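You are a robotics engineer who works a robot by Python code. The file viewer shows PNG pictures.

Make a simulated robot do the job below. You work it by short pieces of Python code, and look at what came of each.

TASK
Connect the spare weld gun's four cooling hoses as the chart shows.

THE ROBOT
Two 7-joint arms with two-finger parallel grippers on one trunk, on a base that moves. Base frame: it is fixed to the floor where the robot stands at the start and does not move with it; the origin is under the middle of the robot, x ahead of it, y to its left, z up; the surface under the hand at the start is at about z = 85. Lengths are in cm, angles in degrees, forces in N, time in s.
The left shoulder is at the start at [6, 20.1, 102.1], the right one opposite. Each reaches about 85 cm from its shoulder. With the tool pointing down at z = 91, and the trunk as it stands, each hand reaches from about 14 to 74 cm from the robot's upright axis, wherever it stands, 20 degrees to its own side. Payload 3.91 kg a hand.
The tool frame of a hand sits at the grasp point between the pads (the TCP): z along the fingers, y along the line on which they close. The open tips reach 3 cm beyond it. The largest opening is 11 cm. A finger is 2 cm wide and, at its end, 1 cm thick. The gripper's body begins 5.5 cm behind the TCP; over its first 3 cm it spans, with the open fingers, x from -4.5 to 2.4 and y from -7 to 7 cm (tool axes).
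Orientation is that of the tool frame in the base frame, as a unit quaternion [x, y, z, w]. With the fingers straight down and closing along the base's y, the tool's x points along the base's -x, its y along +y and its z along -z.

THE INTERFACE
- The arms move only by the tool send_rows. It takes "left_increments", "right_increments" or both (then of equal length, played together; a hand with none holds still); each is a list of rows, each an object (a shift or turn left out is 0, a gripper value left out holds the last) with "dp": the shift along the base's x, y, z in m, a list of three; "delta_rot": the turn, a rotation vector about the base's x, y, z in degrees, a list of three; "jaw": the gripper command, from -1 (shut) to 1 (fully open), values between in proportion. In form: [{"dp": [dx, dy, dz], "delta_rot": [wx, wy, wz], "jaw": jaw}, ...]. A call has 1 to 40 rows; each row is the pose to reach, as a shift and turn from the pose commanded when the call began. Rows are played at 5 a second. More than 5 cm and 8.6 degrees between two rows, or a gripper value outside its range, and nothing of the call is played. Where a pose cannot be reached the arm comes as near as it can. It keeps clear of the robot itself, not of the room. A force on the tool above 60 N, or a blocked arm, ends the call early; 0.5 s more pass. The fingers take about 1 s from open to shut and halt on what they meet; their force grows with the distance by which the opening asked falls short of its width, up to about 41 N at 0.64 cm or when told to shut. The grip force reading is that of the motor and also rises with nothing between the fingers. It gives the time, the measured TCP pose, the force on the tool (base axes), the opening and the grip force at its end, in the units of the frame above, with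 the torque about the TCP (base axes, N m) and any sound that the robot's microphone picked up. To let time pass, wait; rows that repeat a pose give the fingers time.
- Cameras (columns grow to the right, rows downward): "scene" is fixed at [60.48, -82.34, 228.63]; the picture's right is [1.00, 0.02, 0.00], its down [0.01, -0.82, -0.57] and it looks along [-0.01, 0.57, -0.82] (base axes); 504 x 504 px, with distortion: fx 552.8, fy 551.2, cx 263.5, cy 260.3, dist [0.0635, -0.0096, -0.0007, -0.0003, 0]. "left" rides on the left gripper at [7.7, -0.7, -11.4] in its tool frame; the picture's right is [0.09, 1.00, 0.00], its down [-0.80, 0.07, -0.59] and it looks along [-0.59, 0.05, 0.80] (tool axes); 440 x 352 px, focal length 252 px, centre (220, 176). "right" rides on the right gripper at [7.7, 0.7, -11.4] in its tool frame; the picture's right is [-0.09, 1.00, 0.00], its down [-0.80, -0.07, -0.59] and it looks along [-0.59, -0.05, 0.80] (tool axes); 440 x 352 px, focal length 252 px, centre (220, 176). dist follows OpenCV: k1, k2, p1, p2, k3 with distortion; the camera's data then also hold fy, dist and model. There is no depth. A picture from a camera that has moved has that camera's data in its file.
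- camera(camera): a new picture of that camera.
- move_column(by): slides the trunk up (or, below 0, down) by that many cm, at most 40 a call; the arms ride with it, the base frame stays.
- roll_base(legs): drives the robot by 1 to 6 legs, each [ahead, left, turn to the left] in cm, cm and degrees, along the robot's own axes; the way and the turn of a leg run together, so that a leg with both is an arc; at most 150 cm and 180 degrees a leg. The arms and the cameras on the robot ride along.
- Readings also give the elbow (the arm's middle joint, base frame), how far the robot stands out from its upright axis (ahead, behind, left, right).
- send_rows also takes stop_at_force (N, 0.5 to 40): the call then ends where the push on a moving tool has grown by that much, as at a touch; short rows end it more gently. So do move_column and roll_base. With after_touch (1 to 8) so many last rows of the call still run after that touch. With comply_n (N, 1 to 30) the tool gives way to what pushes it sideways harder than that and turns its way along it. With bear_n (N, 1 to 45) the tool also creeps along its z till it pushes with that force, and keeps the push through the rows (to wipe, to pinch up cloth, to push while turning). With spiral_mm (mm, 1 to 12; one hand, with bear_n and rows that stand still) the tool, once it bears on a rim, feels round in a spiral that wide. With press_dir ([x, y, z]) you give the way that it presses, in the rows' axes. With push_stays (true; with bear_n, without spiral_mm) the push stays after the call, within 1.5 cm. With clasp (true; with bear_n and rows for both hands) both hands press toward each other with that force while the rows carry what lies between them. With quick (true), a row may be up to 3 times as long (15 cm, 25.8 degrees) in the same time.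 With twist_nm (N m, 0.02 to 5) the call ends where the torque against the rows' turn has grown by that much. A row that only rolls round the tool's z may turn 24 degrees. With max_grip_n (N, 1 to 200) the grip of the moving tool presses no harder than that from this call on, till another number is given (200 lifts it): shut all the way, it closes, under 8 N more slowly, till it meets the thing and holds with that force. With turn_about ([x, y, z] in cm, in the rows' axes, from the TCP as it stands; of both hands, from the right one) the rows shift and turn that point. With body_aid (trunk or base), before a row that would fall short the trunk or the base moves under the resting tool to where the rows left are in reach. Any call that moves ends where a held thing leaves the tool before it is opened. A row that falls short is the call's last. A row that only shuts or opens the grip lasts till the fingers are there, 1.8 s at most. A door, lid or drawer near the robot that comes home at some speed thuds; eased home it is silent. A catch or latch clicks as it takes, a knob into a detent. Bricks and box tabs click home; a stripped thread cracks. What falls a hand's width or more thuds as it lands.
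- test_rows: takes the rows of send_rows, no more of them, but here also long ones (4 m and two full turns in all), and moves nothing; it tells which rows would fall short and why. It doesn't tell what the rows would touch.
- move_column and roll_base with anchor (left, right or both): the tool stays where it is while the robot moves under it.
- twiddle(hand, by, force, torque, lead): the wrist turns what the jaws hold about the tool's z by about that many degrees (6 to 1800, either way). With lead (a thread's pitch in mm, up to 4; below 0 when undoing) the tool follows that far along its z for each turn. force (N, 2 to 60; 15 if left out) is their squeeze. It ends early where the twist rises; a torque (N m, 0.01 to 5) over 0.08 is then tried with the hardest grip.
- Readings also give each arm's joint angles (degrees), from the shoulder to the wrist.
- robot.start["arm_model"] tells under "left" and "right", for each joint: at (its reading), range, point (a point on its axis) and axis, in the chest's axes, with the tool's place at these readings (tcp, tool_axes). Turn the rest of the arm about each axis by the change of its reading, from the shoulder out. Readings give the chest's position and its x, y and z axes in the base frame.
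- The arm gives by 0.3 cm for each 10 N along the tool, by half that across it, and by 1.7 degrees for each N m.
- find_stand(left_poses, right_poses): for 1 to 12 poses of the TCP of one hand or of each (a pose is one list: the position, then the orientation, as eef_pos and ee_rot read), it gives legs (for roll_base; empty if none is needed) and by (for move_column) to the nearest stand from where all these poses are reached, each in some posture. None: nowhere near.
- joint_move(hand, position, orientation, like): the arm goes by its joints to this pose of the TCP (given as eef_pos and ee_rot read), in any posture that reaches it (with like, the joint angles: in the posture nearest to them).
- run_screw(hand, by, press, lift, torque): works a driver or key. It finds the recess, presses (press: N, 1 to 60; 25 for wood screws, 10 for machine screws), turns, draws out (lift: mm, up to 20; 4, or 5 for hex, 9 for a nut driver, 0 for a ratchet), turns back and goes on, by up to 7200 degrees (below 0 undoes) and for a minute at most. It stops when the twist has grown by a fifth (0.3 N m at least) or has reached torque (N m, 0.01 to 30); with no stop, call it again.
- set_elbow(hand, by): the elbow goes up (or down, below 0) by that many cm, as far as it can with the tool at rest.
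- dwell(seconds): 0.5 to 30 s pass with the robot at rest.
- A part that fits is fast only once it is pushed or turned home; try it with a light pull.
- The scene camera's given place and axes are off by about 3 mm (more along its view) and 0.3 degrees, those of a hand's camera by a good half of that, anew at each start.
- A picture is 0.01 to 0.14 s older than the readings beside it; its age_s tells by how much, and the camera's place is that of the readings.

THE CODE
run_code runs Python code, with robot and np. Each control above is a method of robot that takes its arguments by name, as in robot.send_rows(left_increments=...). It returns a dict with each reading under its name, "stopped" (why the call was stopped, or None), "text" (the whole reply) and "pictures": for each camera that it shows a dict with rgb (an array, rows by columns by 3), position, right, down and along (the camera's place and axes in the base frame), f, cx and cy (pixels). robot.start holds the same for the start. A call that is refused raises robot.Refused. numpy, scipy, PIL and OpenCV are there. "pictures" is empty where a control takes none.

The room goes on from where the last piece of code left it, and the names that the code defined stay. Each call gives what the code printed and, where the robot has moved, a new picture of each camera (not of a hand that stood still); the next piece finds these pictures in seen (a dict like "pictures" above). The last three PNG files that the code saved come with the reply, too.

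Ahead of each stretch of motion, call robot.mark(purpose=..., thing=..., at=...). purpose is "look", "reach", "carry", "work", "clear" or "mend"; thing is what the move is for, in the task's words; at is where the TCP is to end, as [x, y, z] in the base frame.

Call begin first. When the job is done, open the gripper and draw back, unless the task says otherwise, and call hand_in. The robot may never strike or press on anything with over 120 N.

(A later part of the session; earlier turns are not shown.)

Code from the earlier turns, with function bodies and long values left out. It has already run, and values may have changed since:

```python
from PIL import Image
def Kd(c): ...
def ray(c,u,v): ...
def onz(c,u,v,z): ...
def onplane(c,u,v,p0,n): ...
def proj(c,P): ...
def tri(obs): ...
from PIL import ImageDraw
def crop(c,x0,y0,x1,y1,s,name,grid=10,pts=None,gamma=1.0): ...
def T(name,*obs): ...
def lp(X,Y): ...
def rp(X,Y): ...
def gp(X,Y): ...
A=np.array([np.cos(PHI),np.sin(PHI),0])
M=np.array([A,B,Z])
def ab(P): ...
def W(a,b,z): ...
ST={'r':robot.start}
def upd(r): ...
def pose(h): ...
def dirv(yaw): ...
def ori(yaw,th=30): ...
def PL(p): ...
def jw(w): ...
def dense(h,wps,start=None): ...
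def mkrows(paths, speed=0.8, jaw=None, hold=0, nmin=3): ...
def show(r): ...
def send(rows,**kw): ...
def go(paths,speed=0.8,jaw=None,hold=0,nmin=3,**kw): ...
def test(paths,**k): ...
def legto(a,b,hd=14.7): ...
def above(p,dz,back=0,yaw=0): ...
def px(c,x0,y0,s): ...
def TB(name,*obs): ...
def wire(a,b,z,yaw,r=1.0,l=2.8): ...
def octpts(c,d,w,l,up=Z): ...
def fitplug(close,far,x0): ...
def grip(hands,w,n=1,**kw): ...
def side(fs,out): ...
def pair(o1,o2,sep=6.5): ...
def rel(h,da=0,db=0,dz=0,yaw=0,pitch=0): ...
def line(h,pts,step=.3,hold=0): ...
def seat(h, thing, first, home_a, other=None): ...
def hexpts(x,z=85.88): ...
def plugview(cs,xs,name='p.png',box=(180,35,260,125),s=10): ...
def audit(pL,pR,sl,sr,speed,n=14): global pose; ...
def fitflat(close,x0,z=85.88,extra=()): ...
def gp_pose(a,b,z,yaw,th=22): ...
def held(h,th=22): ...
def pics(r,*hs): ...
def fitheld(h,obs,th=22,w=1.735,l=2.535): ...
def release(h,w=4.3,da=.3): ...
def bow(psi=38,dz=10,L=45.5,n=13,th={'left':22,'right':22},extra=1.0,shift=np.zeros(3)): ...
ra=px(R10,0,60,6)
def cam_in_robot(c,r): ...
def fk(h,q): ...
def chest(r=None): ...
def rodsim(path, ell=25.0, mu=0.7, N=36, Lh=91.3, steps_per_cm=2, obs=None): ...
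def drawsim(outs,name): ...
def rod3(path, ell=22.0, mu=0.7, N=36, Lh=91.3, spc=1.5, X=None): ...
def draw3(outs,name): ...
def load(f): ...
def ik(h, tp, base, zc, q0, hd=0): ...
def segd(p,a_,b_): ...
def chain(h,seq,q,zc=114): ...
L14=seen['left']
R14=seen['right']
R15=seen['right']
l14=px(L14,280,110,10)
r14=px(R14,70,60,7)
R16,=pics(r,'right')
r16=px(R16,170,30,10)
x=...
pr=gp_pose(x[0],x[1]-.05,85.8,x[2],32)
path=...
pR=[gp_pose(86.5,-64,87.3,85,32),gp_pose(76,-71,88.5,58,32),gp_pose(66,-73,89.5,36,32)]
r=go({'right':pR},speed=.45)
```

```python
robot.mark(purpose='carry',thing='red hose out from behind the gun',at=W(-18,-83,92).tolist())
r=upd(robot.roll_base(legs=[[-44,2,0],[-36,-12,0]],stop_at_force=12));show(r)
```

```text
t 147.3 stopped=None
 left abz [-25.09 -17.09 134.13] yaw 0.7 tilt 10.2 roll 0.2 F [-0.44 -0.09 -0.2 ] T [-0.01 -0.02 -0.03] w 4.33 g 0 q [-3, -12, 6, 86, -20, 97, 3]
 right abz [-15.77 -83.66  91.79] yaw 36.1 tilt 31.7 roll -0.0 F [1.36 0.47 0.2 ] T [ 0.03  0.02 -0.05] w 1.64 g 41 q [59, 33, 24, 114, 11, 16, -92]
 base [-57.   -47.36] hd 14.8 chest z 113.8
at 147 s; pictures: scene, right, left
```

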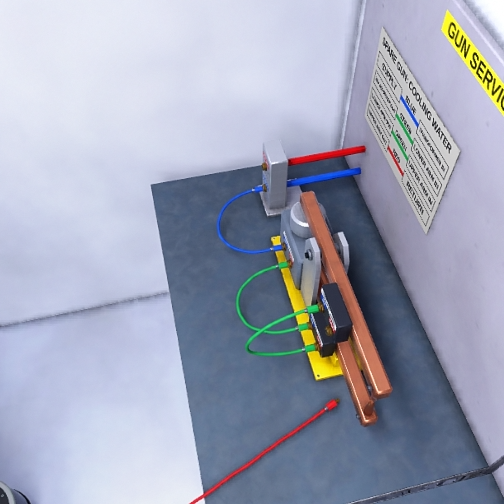

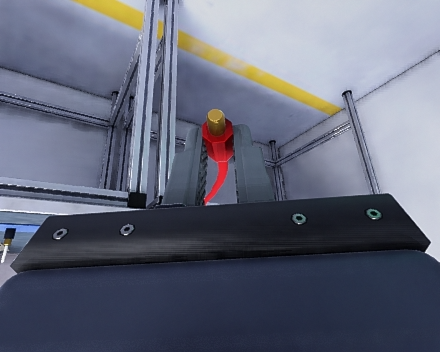

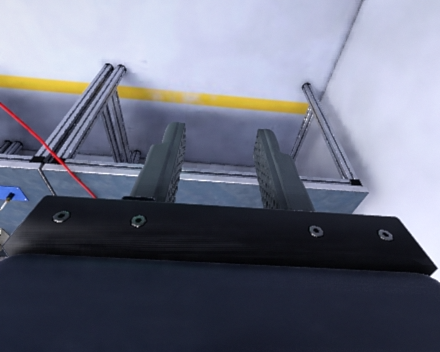

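```python
S17=seen['scene'];L17=seen['left']
print('floor line scene',ab(onz(S17,2,327,0)),ab(onz(S17,163,292,0)))
print('floor line left cam',ab(onz(L17,362,3,0)),ab(onz(L17,325,88,0)),'leg foot',ab(onz(L17,306,86,0)))
print('corner post',ab(onplane(S17,343,145,W(99.8,0,0),A)),ab(onplane(S17,365,3,W(99.8,0,0),A)))
for u,v in((338,402),(331,406),(300,426),(250,463),(205,494)): print(ab(onz(S17,u,v,85.6)))
print(ST['r']['stands out'],ab(ST['r']['left_elbow']),ab(ST['r']['right_elbow']))
crop(L17,280,0,440,215,5,'l.png',grid=20,gamma=1.6);crop(S17,0,0,380,380,3,'a.png',grid=20,gamma=2.2)
```

```text
floor line scene [-50.1   51.24   0.  ] [23.59 52.5   0.  ]
floor line left cam [-10.47  51.16   0.  ] [33.07 50.88  0.  ] leg foot [33.03 39.07  0.  ]
corner post [99.8  40.67 89.72] [ 99.8   41.49 141.66]
[ 69.48 -47.98  85.6 ]
[ 67.33 -48.59  85.6 ]
[ 57.89 -51.78  85.6 ]
[ 43.24 -57.71  85.6 ]
[ 31.11 -62.1   85.6 ]
[44.9, 28.7, 37.9, 52.1] [-58.55 -15.62 145.  ] [-41.96 -92.39 135.2 ]
at 147 s; pictures: l.png, a.png
```

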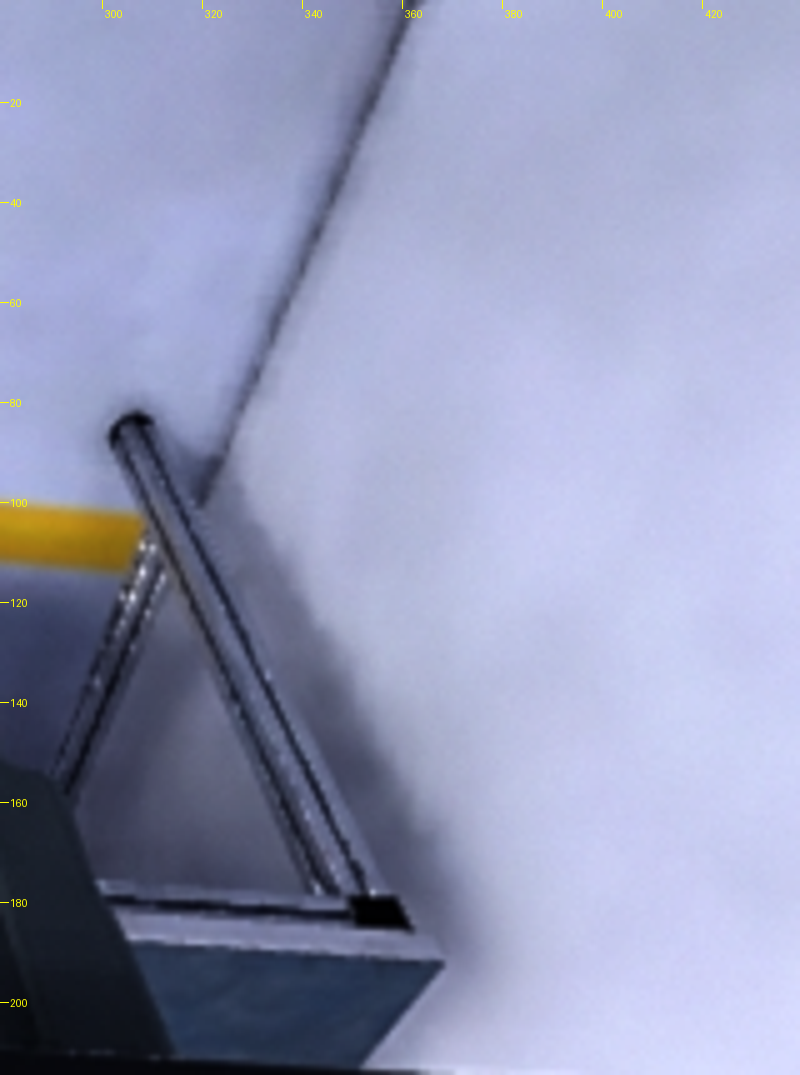

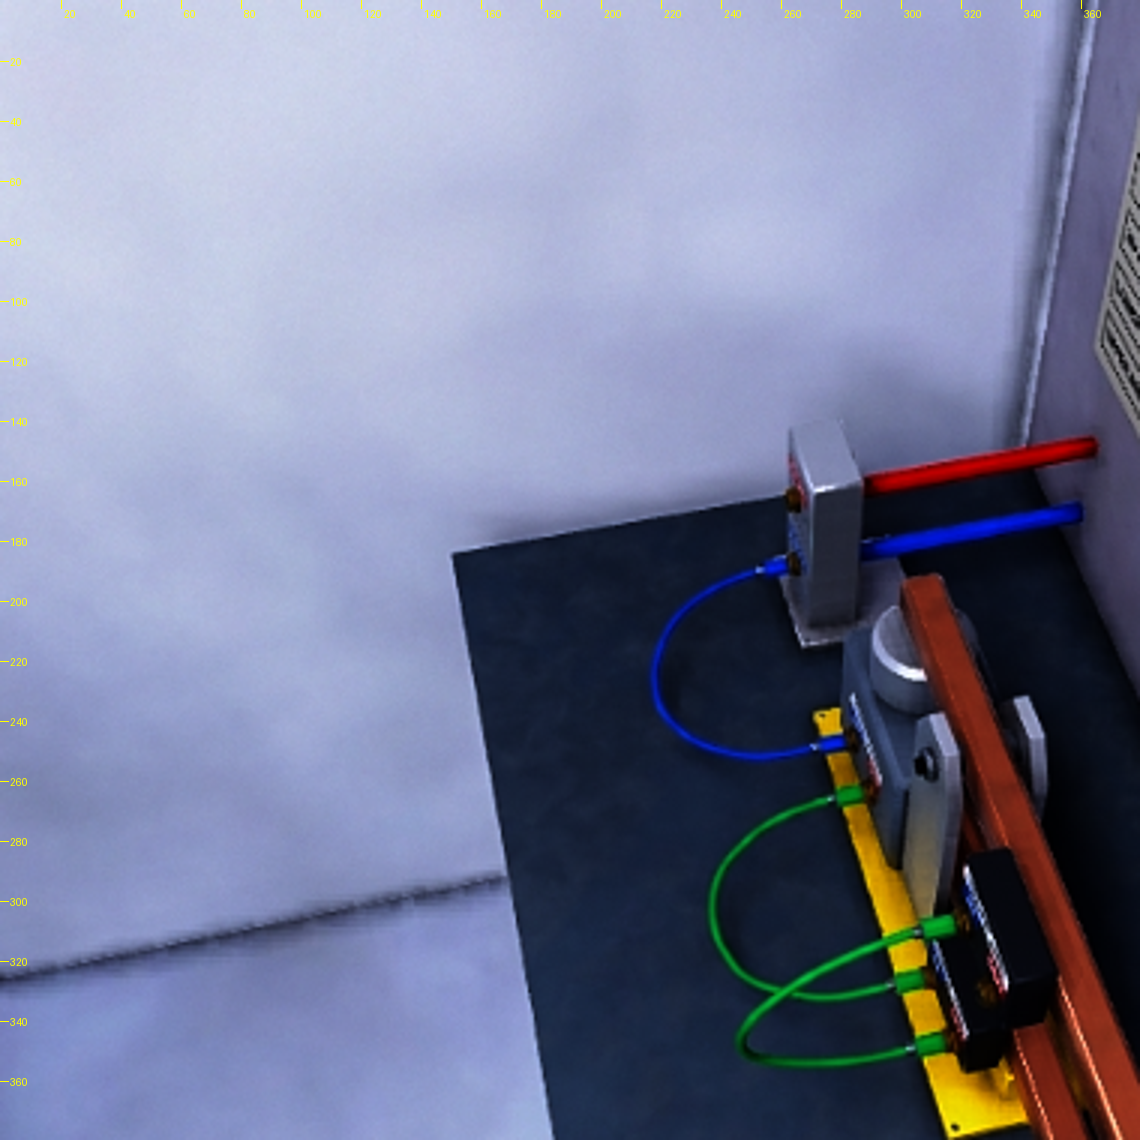

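```python
pre=[(87.5,-57.3,85.9,90,0),(86.5,-64,87.3,85,0),(76,-71,88.5,58,0),(66,-73,89.5,36,0),(22,-71,89.5,36,0),(-14.8,-82.9,89.5,36,0)]
X0s={}
for ell,mu in((21,.8),(24,.6),(27,.5)):
    o,h=rod3(pre,ell,mu);X0s[(ell,mu)]=o[-1];print(ell,mu,o[-1][-1],o[-1][18])
def trial(path,tag=''):
    for i,(k,X) in enumerate(X0s.items()):
        o,h=rod3([pre[-1]]+path,*k,X=X);print(k,h,[x[-1][:2].round(0).tolist() for x in o],'yaw %.0f'%np.degrees(np.arctan2(*(o[-1][-1]-o[-1][-2])[1::-1])));draw3(o,'s%d.png'%i)
trial([(-24,-84,108,22,0),(-21,-62,122,-10,0),(-21,-36,120,-55,0),(-9,-4,120,-55,0),(14,16,120,-55,0),(37,18,120,-55,0),(38,27,86,-80,0)])
b0=(-57,-47.4)
q=chain('right',[(gp_pose(-14.8,-82.9,89.5,36,32),b0),(gp_pose(-24,-84,108,22,32),b0),(gp_pose(-21,-62,122,-10,32),b0),(gp_pose(-21,-36,120,-55,32),b0),(gp_pose(37,18,120,-55,32),(1,7)),(gp_pose(38,27,85.9,-80,32),(1,7))],ST['r']['right_joint angles'])
```

```text
21 0.8 [ 68.17 -45.76  85.42] [ 25.9  -63.04  85.28]
24 0.6 [ 68.77 -47.24  85.42] [ 25.99 -63.22  85.38]
27 0.5 [ 68.56 -46.82  85.43] [ 25.73 -62.65  85.44]
(21, 0.8) {} [[56.0, -51.0], [56.0, -51.0], [55.0, -52.0], [53.0, -54.0], [52.0, -55.0], [51.0, -55.0], [51.0, -61.0]] yaw -60
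(24, 0.6) {} [[56.0, -52.0], [57.0, -52.0], [55.0, -53.0], [54.0, -55.0], [52.0, -56.0], [51.0, -57.0], [48.0, -64.0]] yaw -90
(27, 0.5) {} [[56.0, -51.0], [57.0, -51.0], [55.0, -52.0], [55.0, -53.0], [54.0, -55.0], [52.0, -59.0], [53.0, -63.0]] yaw -90
[-15.81 -83.63  91.7 ] (-57, -47.4) [  48.   32.    8.  115.   40.   19. -118.] err 0.00 elbow [-39.22 -89.64 136.65] wrist [-24.6  -90.01 109.09]
[-25.16 -84.47 110.2 ] (-57, -47.4) [ 53. -11.   8. 126.  26.  42. -88.] err 0.00 elbow [-55.01 -74.14 146.95] wrist [-35.23 -88.53 127.59]
[-22.23 -61.78 124.2 ] (-57, -47.4) [-33.  -8.   8. 117. -42.  67.  61.] err 0.00 elbow [-55.24 -81.5  144.53] wrist [-32.93 -59.9  141.59]
[-21.72 -34.98 122.2 ] (-57, -47.4) [-60.  47.   8.  68. -40. 102. 123.] err 0.00 elbow [-38.61 -55.21 142.92] wrist [-27.95 -26.08 139.59]
[ 36.28  19.02 122.2 ] (1, 7) [-59.  47.   8.  69. -40. 102. 124.] err 0.00 elbow [ 19.34  -1.17 143.1 ] wrist [ 30.05  27.92 139.59]
[37.78 28.23 88.1 ] (1, 7) [-55.  94.   8.  44. -38.  89. 154.] err 0.00 elbow [ 26.43  13.57 121.  ] wrist [ 35.9   38.92 105.49]
at 147 s; pictures: s0.png, s1.png, s2.png
```

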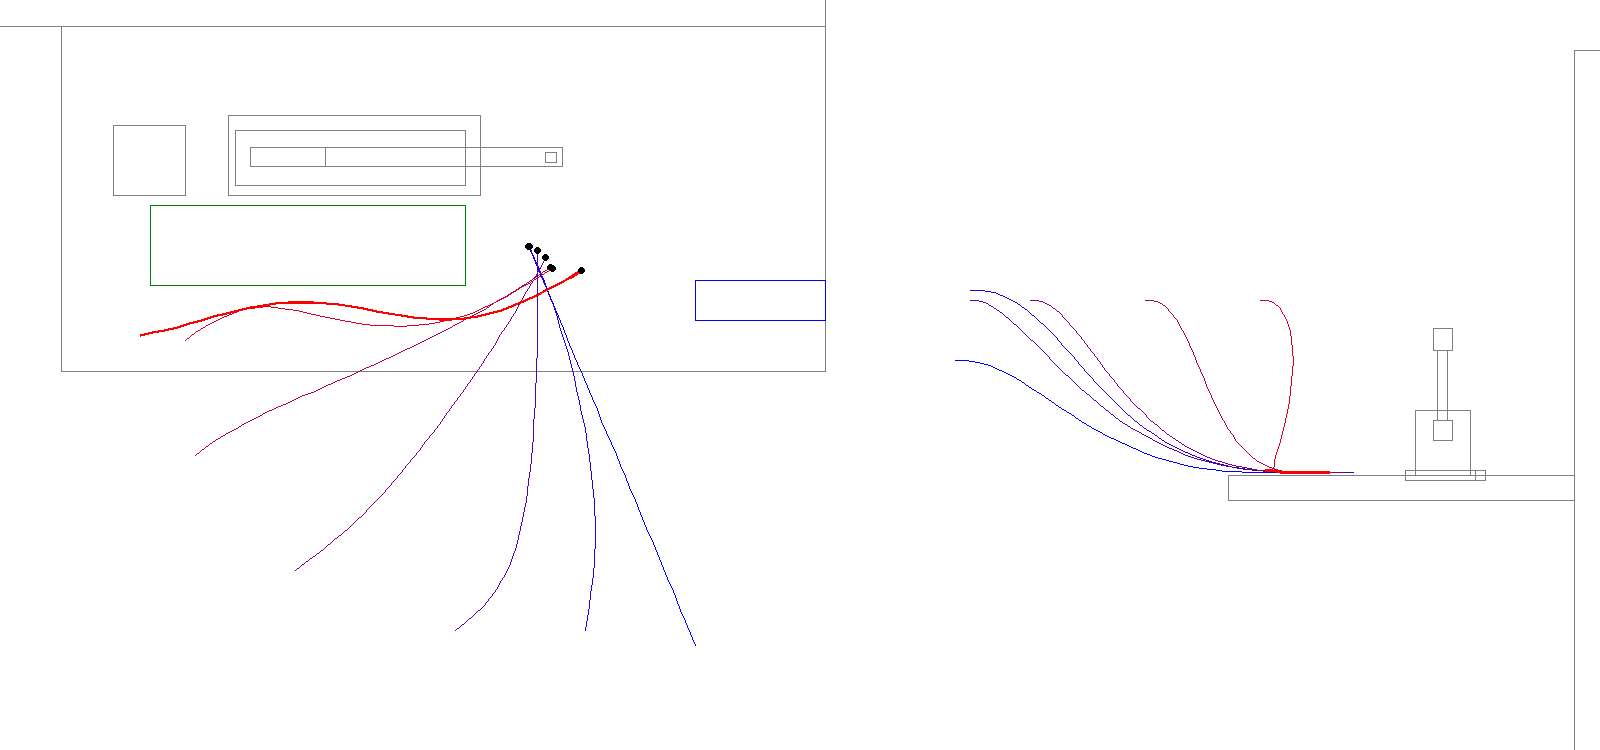

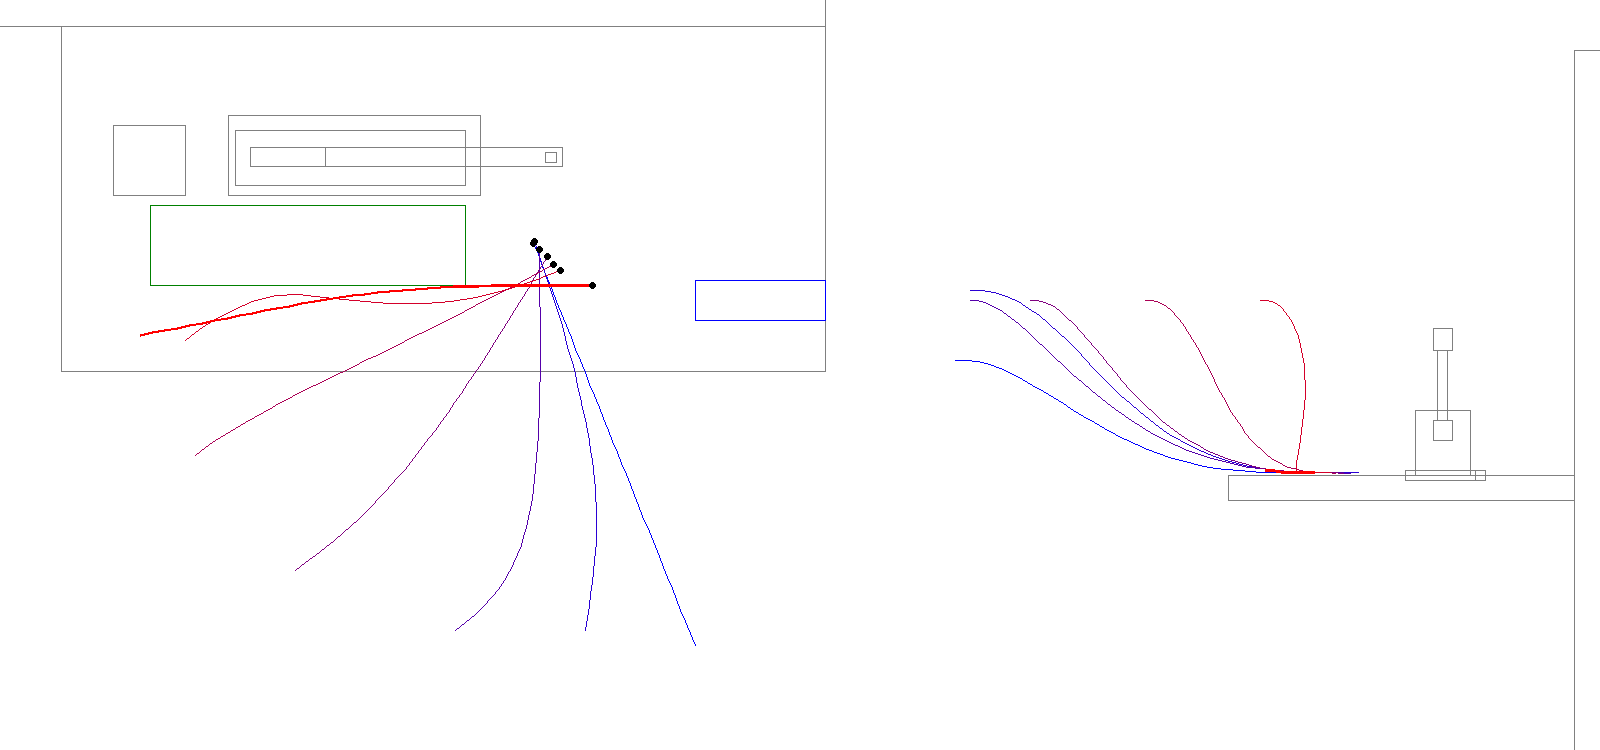

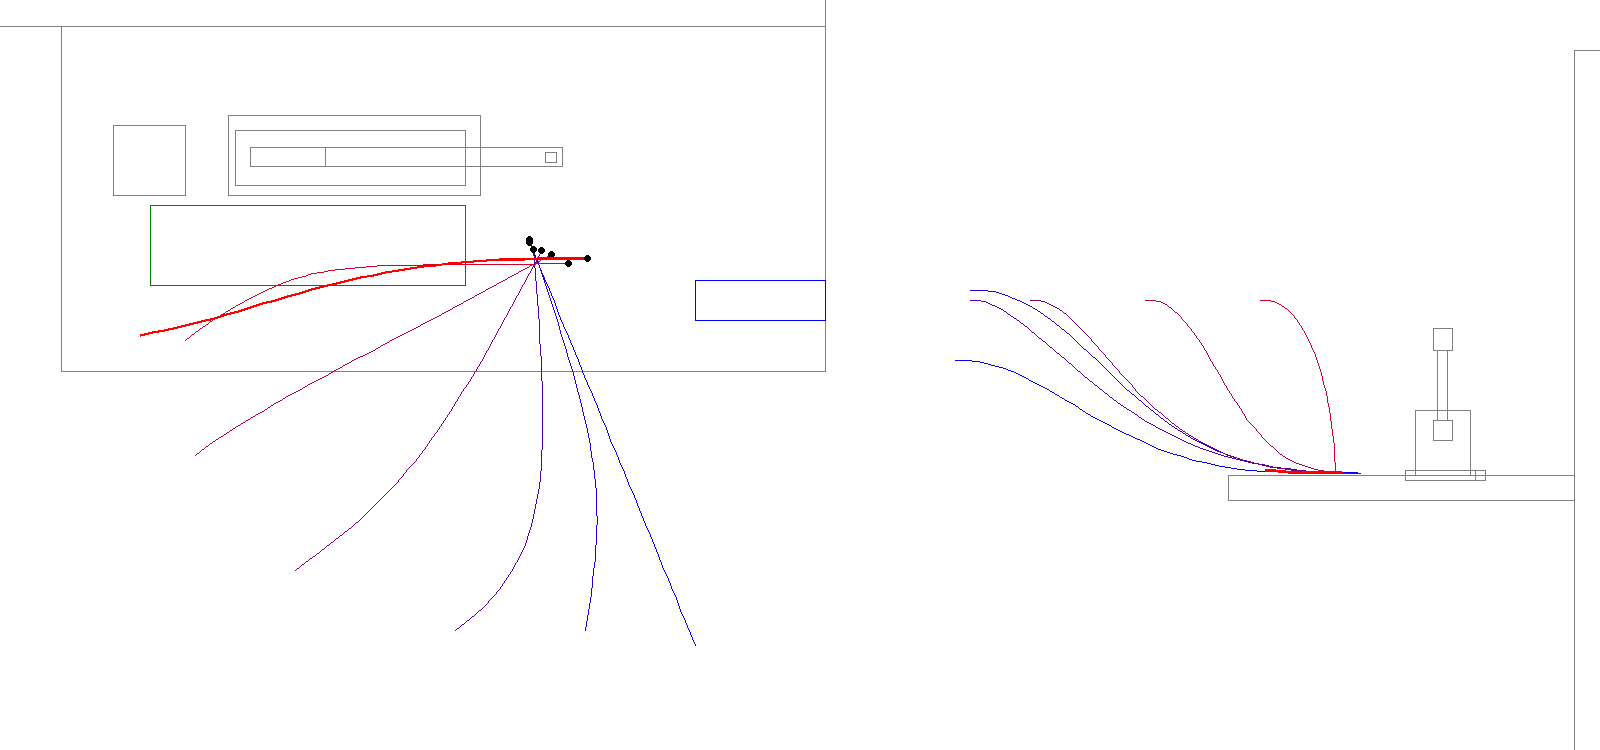

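```python
trial([(-26,-84,110,22,0),(-23,-62,118,-10,0),(-24,-35,102,-55,0),(-16,-3,102,-55,0),(8,19,102,-55,0),(36,19,102,-55,0),(38,26,86,-80,0)])
q=chain('right',[(gp_pose(-14.8,-82.9,89.5,36,32),b0),(gp_pose(-26,-84,110,22,32),b0),(gp_pose(-23,-62,118,-10,32),b0),(gp_pose(-24,-35,102,-55,32),b0),(gp_pose(36,19,102,-55,32),(3,7)),(gp_pose(38,26,85.9,-80,32),(3,7))],ST['r']['right_joint angles'])
pR=[gp_pose(-26,-84,110,22,32),gp_pose(-23,-62,118,-10,32),gp_pose(-24,-35,102,-55,32)]
test({'right':pR},speed=.7)
```

```text
(21, 0.8) {} [[53.0, -52.0], [54.0, -52.0], [54.0, -52.0], [52.0, -55.0], [50.0, -56.0], [50.0, -57.0], [50.0, -58.0]] yaw -41
(24, 0.6) {} [[54.0, -53.0], [55.0, -52.0], [55.0, -53.0], [52.0, -58.0], [49.0, -59.0], [49.0, -64.0], [47.0, -64.0]] yaw -75
(27, 0.5) {} [[54.0, -52.0], [56.0, -51.0], [57.0, -53.0], [53.0, -58.0], [49.0, -60.0], [47.0, -67.0], [47.0, -65.0]] yaw -88
[-15.81 -83.63  91.7 ] (-57, -47.4) [  48.   32.    8.  115.   40.   19. -118.] err 0.00 elbow [-39.22 -89.64 136.65] wrist [-24.6  -90.01 109.09]
[-27.16 -84.47 112.2 ] (-57, -47.4) [ 56. -16.   8. 126.  27.  48. -89.] err 0.00 elbow [-56.38 -71.33 147.21] wrist [-37.23 -88.53 129.59]
[-24.23 -61.78 120.2 ] (-57, -47.4) [-34. -10.   8. 126. -44.  62.  67.] err 0.00 elbow [-55.95 -81.98 144.2 ] wrist [-34.93 -59.9  137.59]
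[-24.72 -33.98 104.2 ] (-57, -47.4) [-59.  59.   8.  86. -42.  80. 142.] err 0.00 elbow [-36.43 -50.29 139.13] wrist [-30.95 -25.08 121.59]
[ 35.28  20.02 104.2 ] (3, 7) [-59.  58.   8.  87. -42.  79. 142.] err 0.00 elbow [ 23.6    3.83 139.31] wrist [ 29.05  28.92 121.59]
[37.78 27.23 88.1 ] (3, 7) [-55.  91.   8.  52. -37.  85. 157.] err 0.00 elbow [ 28.12  13.23 122.89] wrist [ 35.9   37.92 105.49]
every row is in reach
at 147 s; pictures: scene, s0.png, s1.png, s2.png
```

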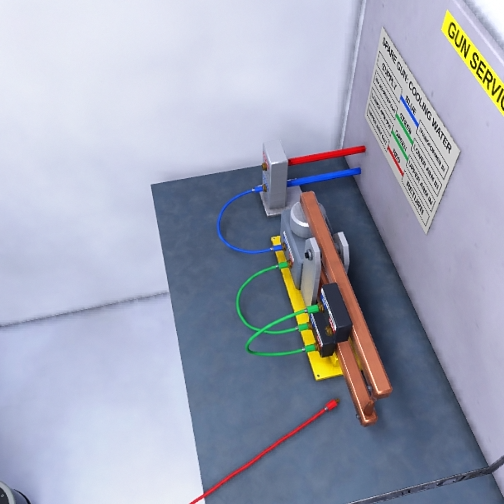

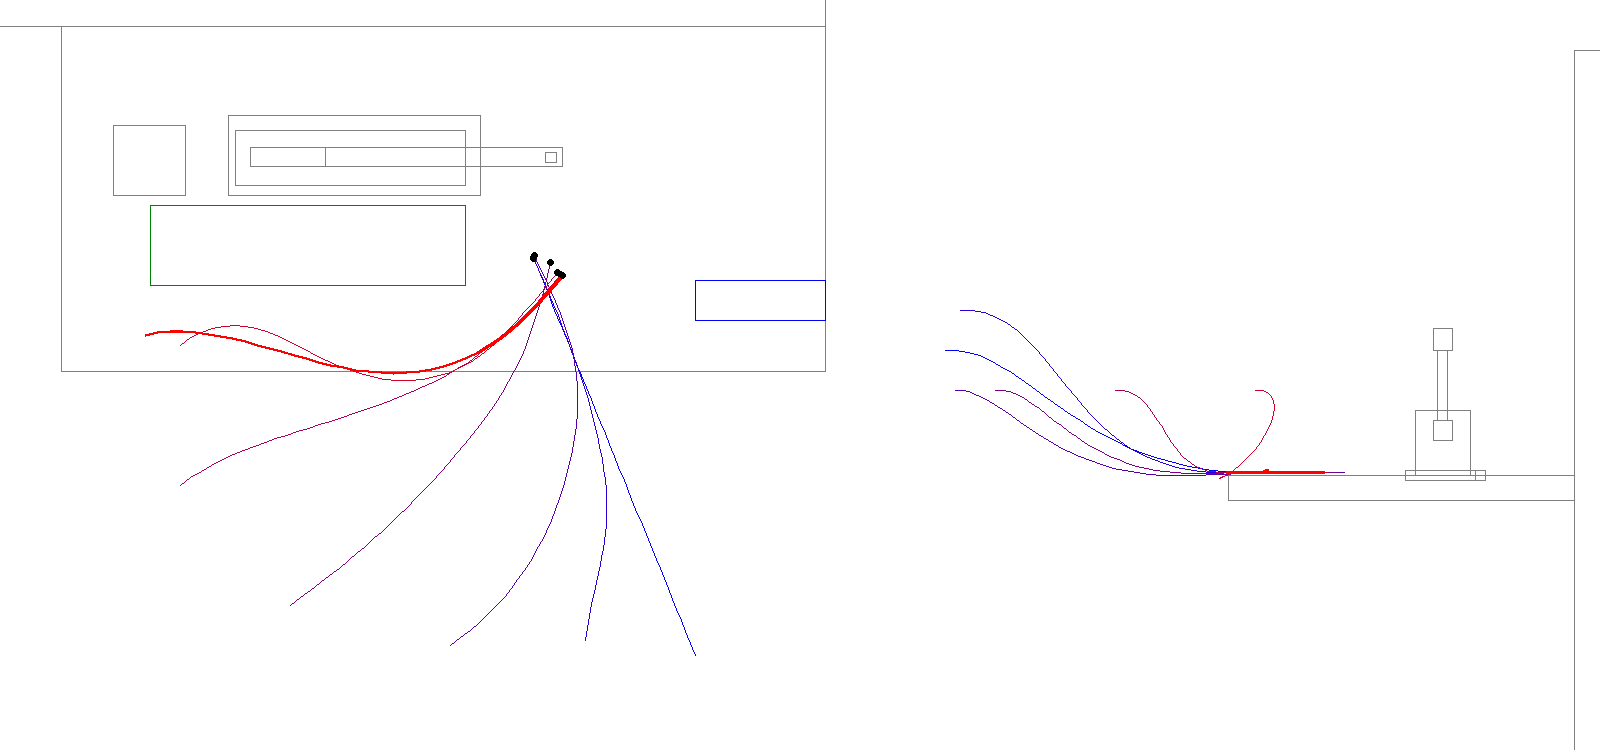

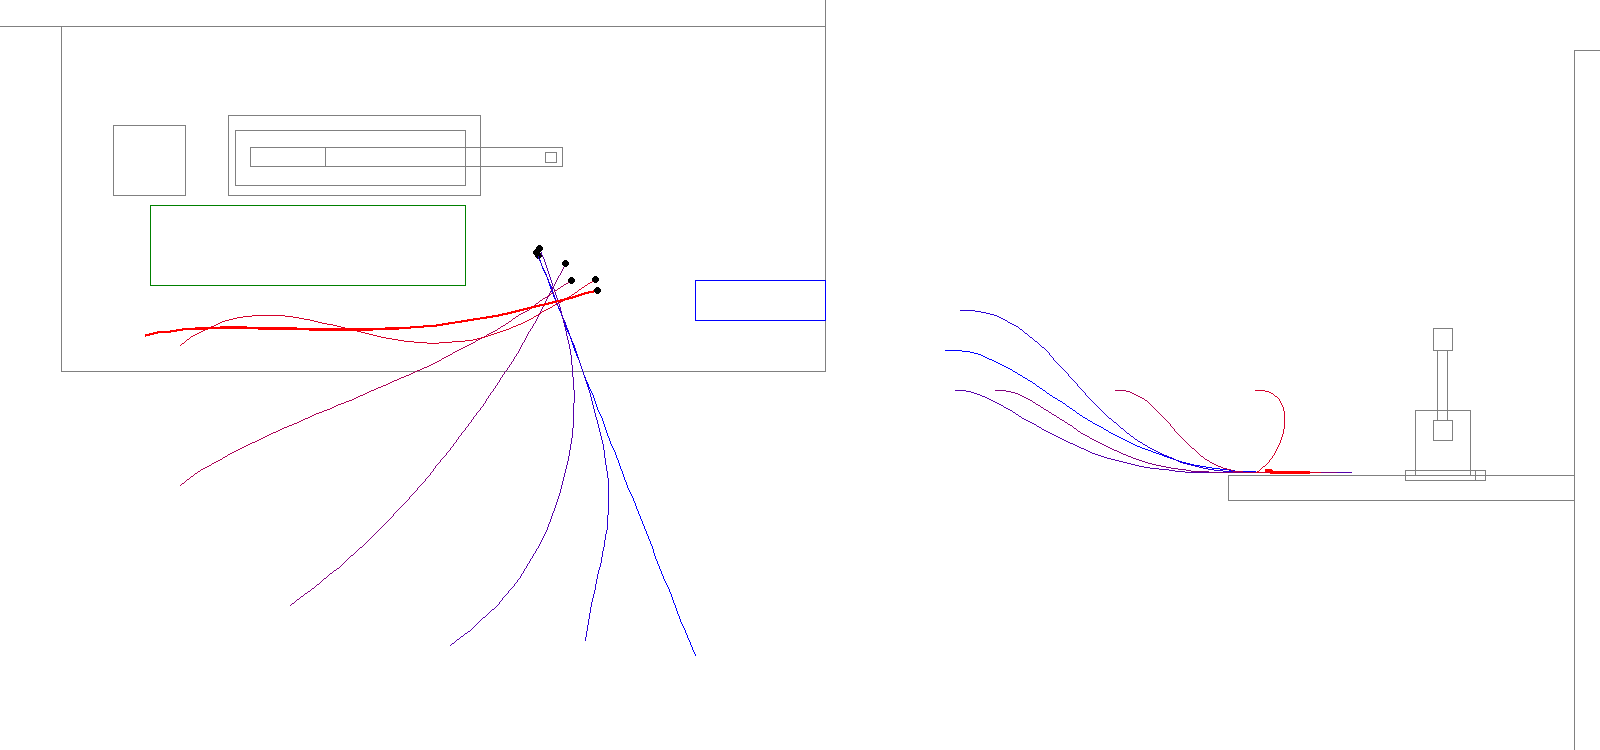

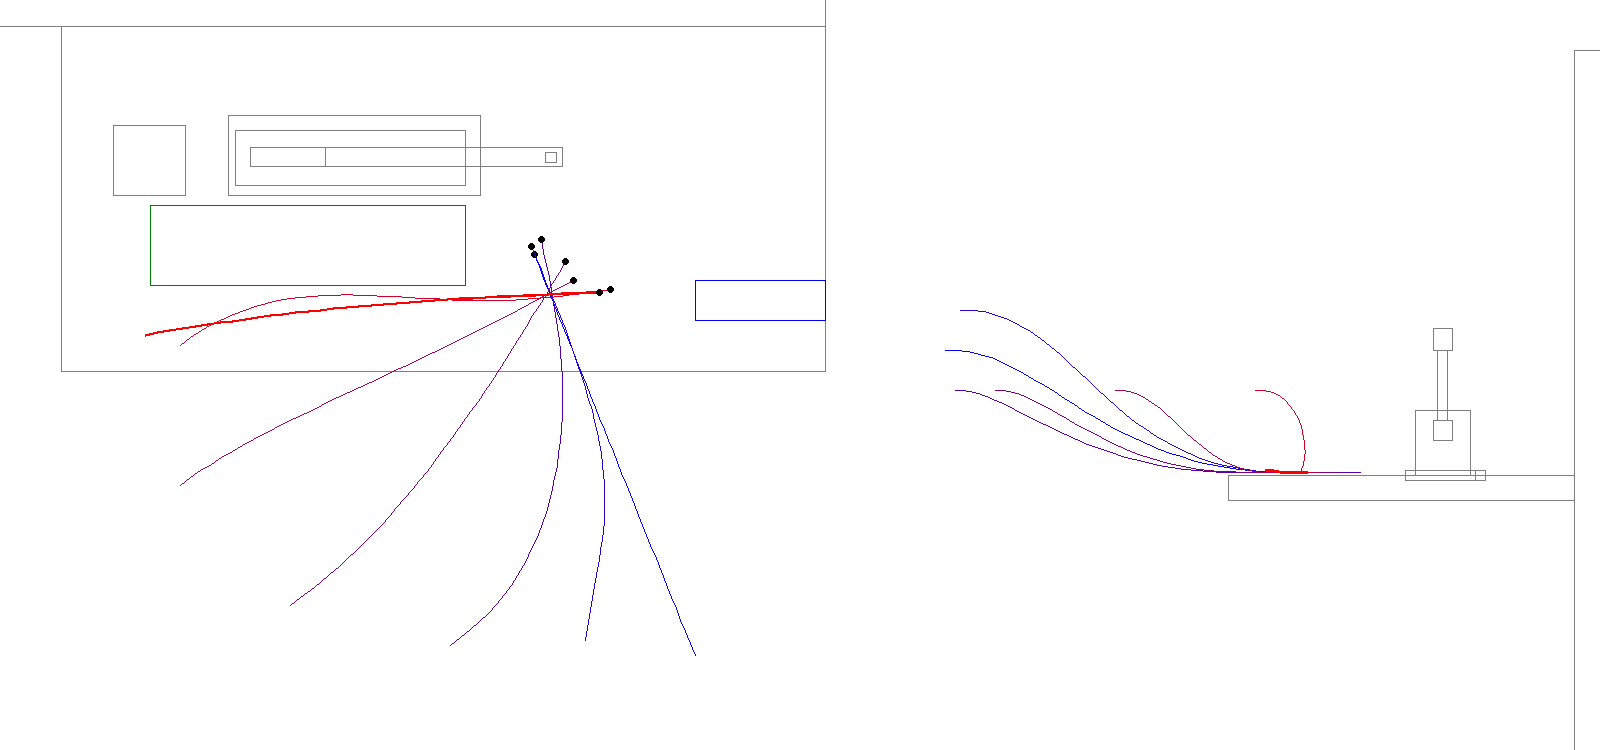

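```python
pR=[gp_pose(-25,-84,110,22,32),gp_pose(-22.5,-62,118,-10,32),gp_pose(-23,-35,103,-55,32)]
robot.mark(purpose='carry',thing='red hose to the front of the bench',at=gp_pose(38,26,85.9,-80,32)[0].tolist())
r=go({'right':pR},speed=.7)
def legs_to(pts):
    x,y,h=ST['r']['robot x, y, heading'];cur=ab([x,y,0])[:2];out=[]
    for p in pts:
        d=np.array(p,float)-cur;t=np.radians(h-14.7)
        out.append([float(np.cos(t)*d[0]+np.sin(t)*d[1]),float(-np.sin(t)*d[0]+np.cos(t)*d[1]),0.]);cur=np.array(p,float)
    return out
if r['stopped'] is None:
    r=upd(robot.roll_base(legs=legs_to([(-49,-16),(-25,4)])));show(r);print(r['stands out'])
```

```text
t 157.1 stopped=None
 left abz [-24.94 -17.09 134.03] yaw 0.8 tilt 10.2 roll 0.1 F [0.34 0.12 0.4 ] T [-0.05  0.02  0.01] w 4.33 g 0 q [-3, -12, 6, 86, -20, 97, 3]
 right abz [-23.47 -33.82 105.34] yaw -54.8 tilt 32.0 roll 0.1 F [ 1.04 -0.38 -0.1 ] T [0.02 0.   0.01] w 1.64 g 41 q [-39, 65, 39, 83, -63, 97, 151]
 base [-56.99 -47.35] hd 14.8 chest z 113.9
 >> right joints allow a turn about the tool's z of: [70.0, -320.0]
t 161.3 stopped=None
 left abz [  6.31  34.77 133.96] yaw 1.4 tilt 10.2 roll 0.2 F [-0.19  0.46 -0.5 ] T [-0.02 -0.    0.01] w 4.33 g 0 q [-3, -12, 6, 86, -20, 97, 3]
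 right abz [  7.95  17.85 105.25] yaw -54.1 tilt 32.1 roll -0.1 F [ 0.34  0.12 -0.7 ] T [ 0.04  0.05 -0.03] w 1.64 g 41 q [-39, 65, 39, 83, -63, 97, 151]
 base [-26.25   3.55] hd 15.4 chest z 114.0
[38.4, 28.7, 38.2, 29.7]
at 161 s; pictures: scene, right, left
```

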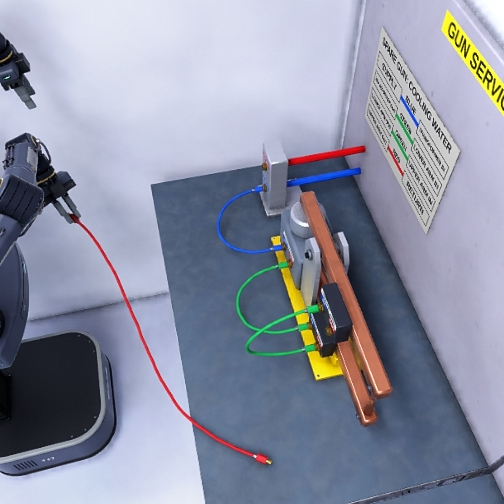

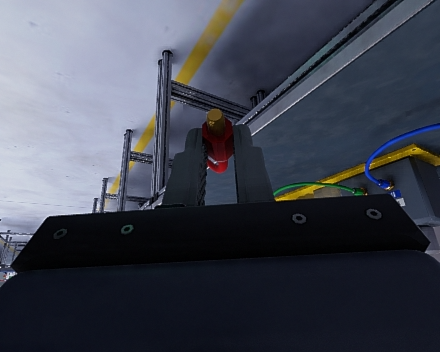

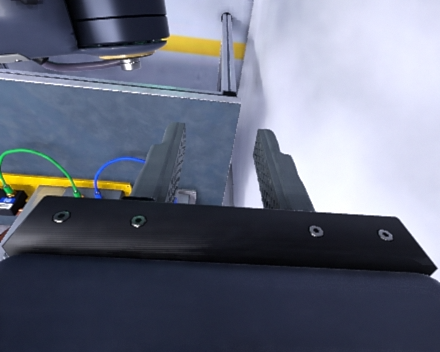

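```python
S18=seen['scene']
for u,v in((262,459),(270,463),(254,456),(225,443),(192,420)): print(ab(onz(S18,u,v,85.7)))
pre=[(87.5,-57.3,85.9,90,0),(86.5,-64,87.3,85,0),(76,-71,88.5,58,0),(66,-73,89.5,36,0),(22,-71,89.5,36,0),(-14.8,-82.9,89.5,36,0),(-25,-84,110,22,0),(-22.5,-62,118,-10,0),(-23,-35,103,-55,0),(-15,-3,103,-55,0),(8.7,16.8,103,-54,0)]
X0s={};pts=[]
im=Image.fromarray(S18['rgb'][180:504,0:324]).resize((1296,1296),Image.BICUBIC);d=ImageDraw.Draw(im)
for (ell,mu),c in zip(((17,.9),(19,.9),(21,.9)),('yellow','cyan','magenta')):
    o,h=rod3(pre,ell,mu);X=o[-1];X0s[(ell,mu)]=X;print(ell,mu,X[-1],X[:,2].min())
    d.line([((u+.5)*4,(v-180+.5)*4) for u,v in proj(S18,X@M)],fill=c)
im.save('a.png')
```

```text
[ 46.36 -57.51  85.7 ]
[ 48.07 -58.92  85.7 ]
[ 44.58 -56.33  85.7 ]
[ 38.14 -51.45  85.7 ]
[ 30.95 -43.6   85.7 ]
17 0.9 [ 50.22 -54.95  85.41] 84.56117635690404
19 0.9 [ 51.52 -55.24  85.42] 85.21702521999086
21 0.9 [ 52.43 -55.63  85.42] 85.4185751505783
at 161 s; pictures: a.png
```

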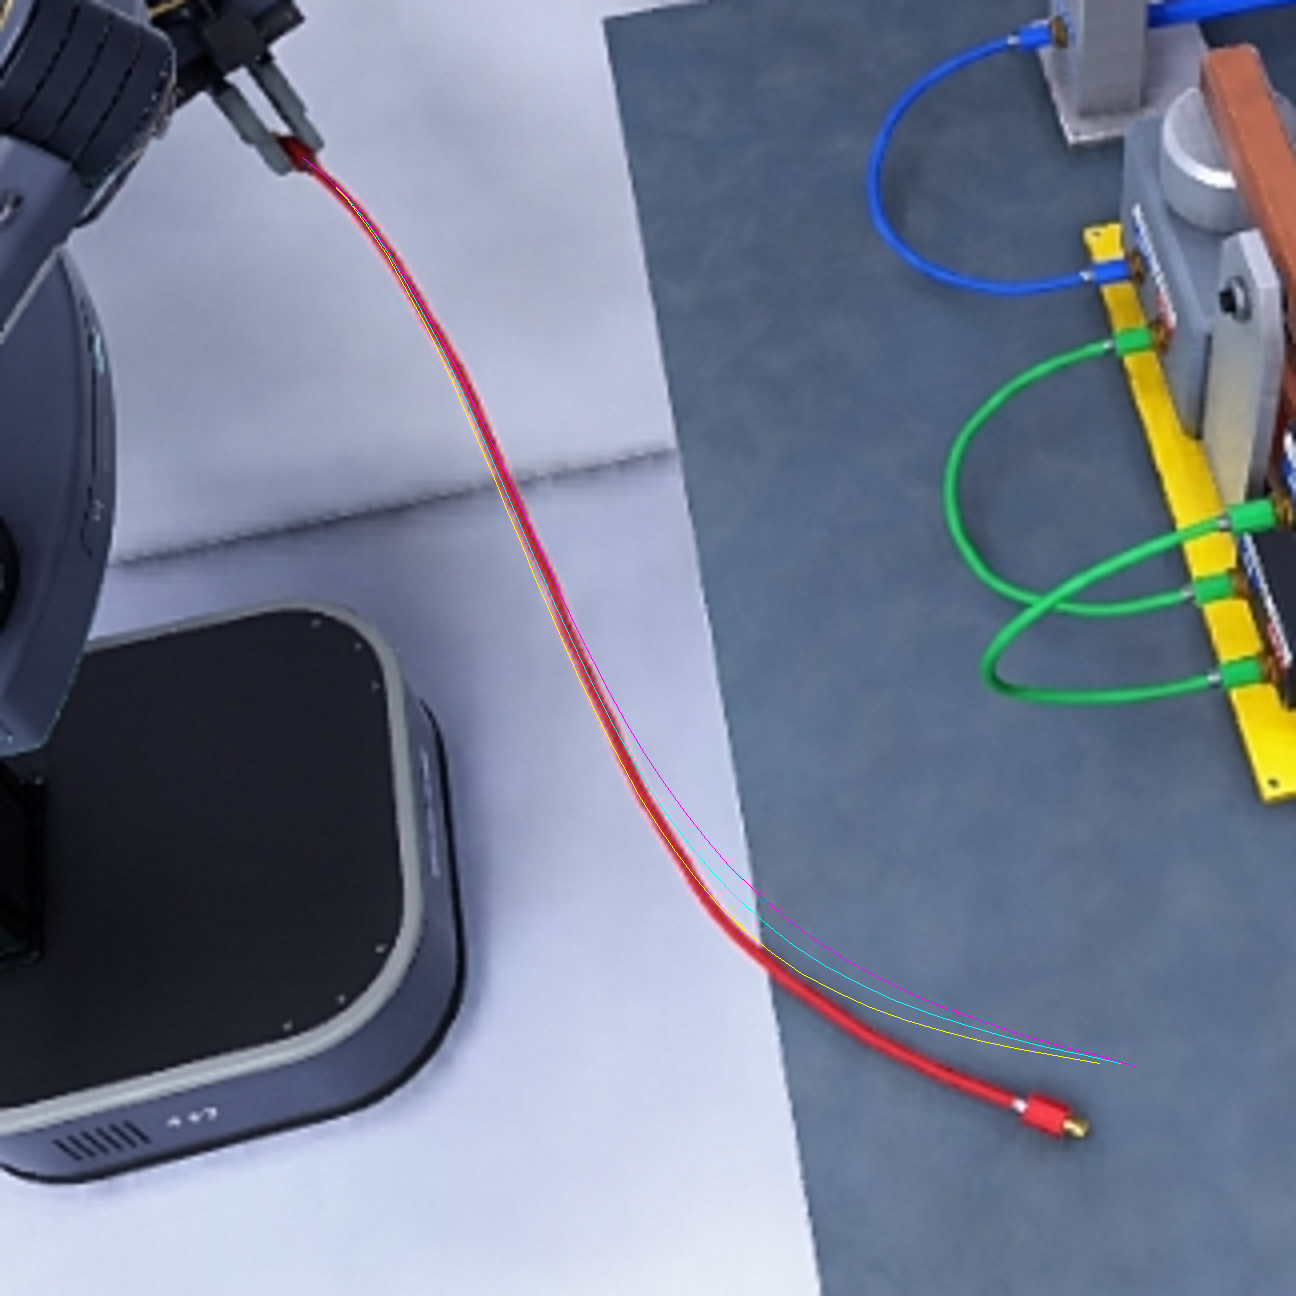

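```python
Xn=X0s[(17,.9)].copy();k=np.clip((np.arange(37)-18)/18,0,1)[:,None];Xn[:,:2]+=k*np.array([-3.7,-2.7])
def trial2(path,name,ell=18.5,mu=.9):
    o,h=rod3([pre[-1]]+path,ell,mu,X=Xn);print(name,[x[-1][:2].round(0).tolist() for x in o],'min a %.1f min z %s'%(o[-1][:,0].min(),[round(x[:,2].min(),1) for x in o]));draw3(o,name)
trial2([(23,18.5,103,-54,0),(38,20,103,-54,0),(40,28,86,-80,0)],'s0.png')
trial2([(23,18.5,103,-54,0),(38,20,103,-54,0),(44,27,100,-70,0),(42,29,86,-85,0)],'s1.png')
trial2([(8,24,103,-60,0),(23,25.5,103,-60,0),(38,27,103,-60,0),(43,28,98,-75,0),(42,29,86,-85,0)],'s2.png')
```

```text
s0.png [[46.0, -58.0], [46.0, -58.0], [45.0, -59.0]] min a 32.0 min z [np.float64(82.9), np.float64(85.0), np.float64(85.4)]
s1.png [[46.0, -58.0], [46.0, -58.0], [44.0, -59.0], [44.0, -59.0]] min a 36.0 min z [np.float64(82.9), np.float64(85.0), np.float64(85.4), np.float64(85.4)]
s2.png [[43.0, -56.0], [43.0, -56.0], [43.0, -56.0], [42.0, -56.0], [42.0, -57.0]] min a 30.8 min z [np.float64(85.4), np.float64(83.7), np.float64(85.4), np.float64(85.4), np.float64(85.4)]
at 161 s; pictures: s0.png, s1.png, s2.png
```

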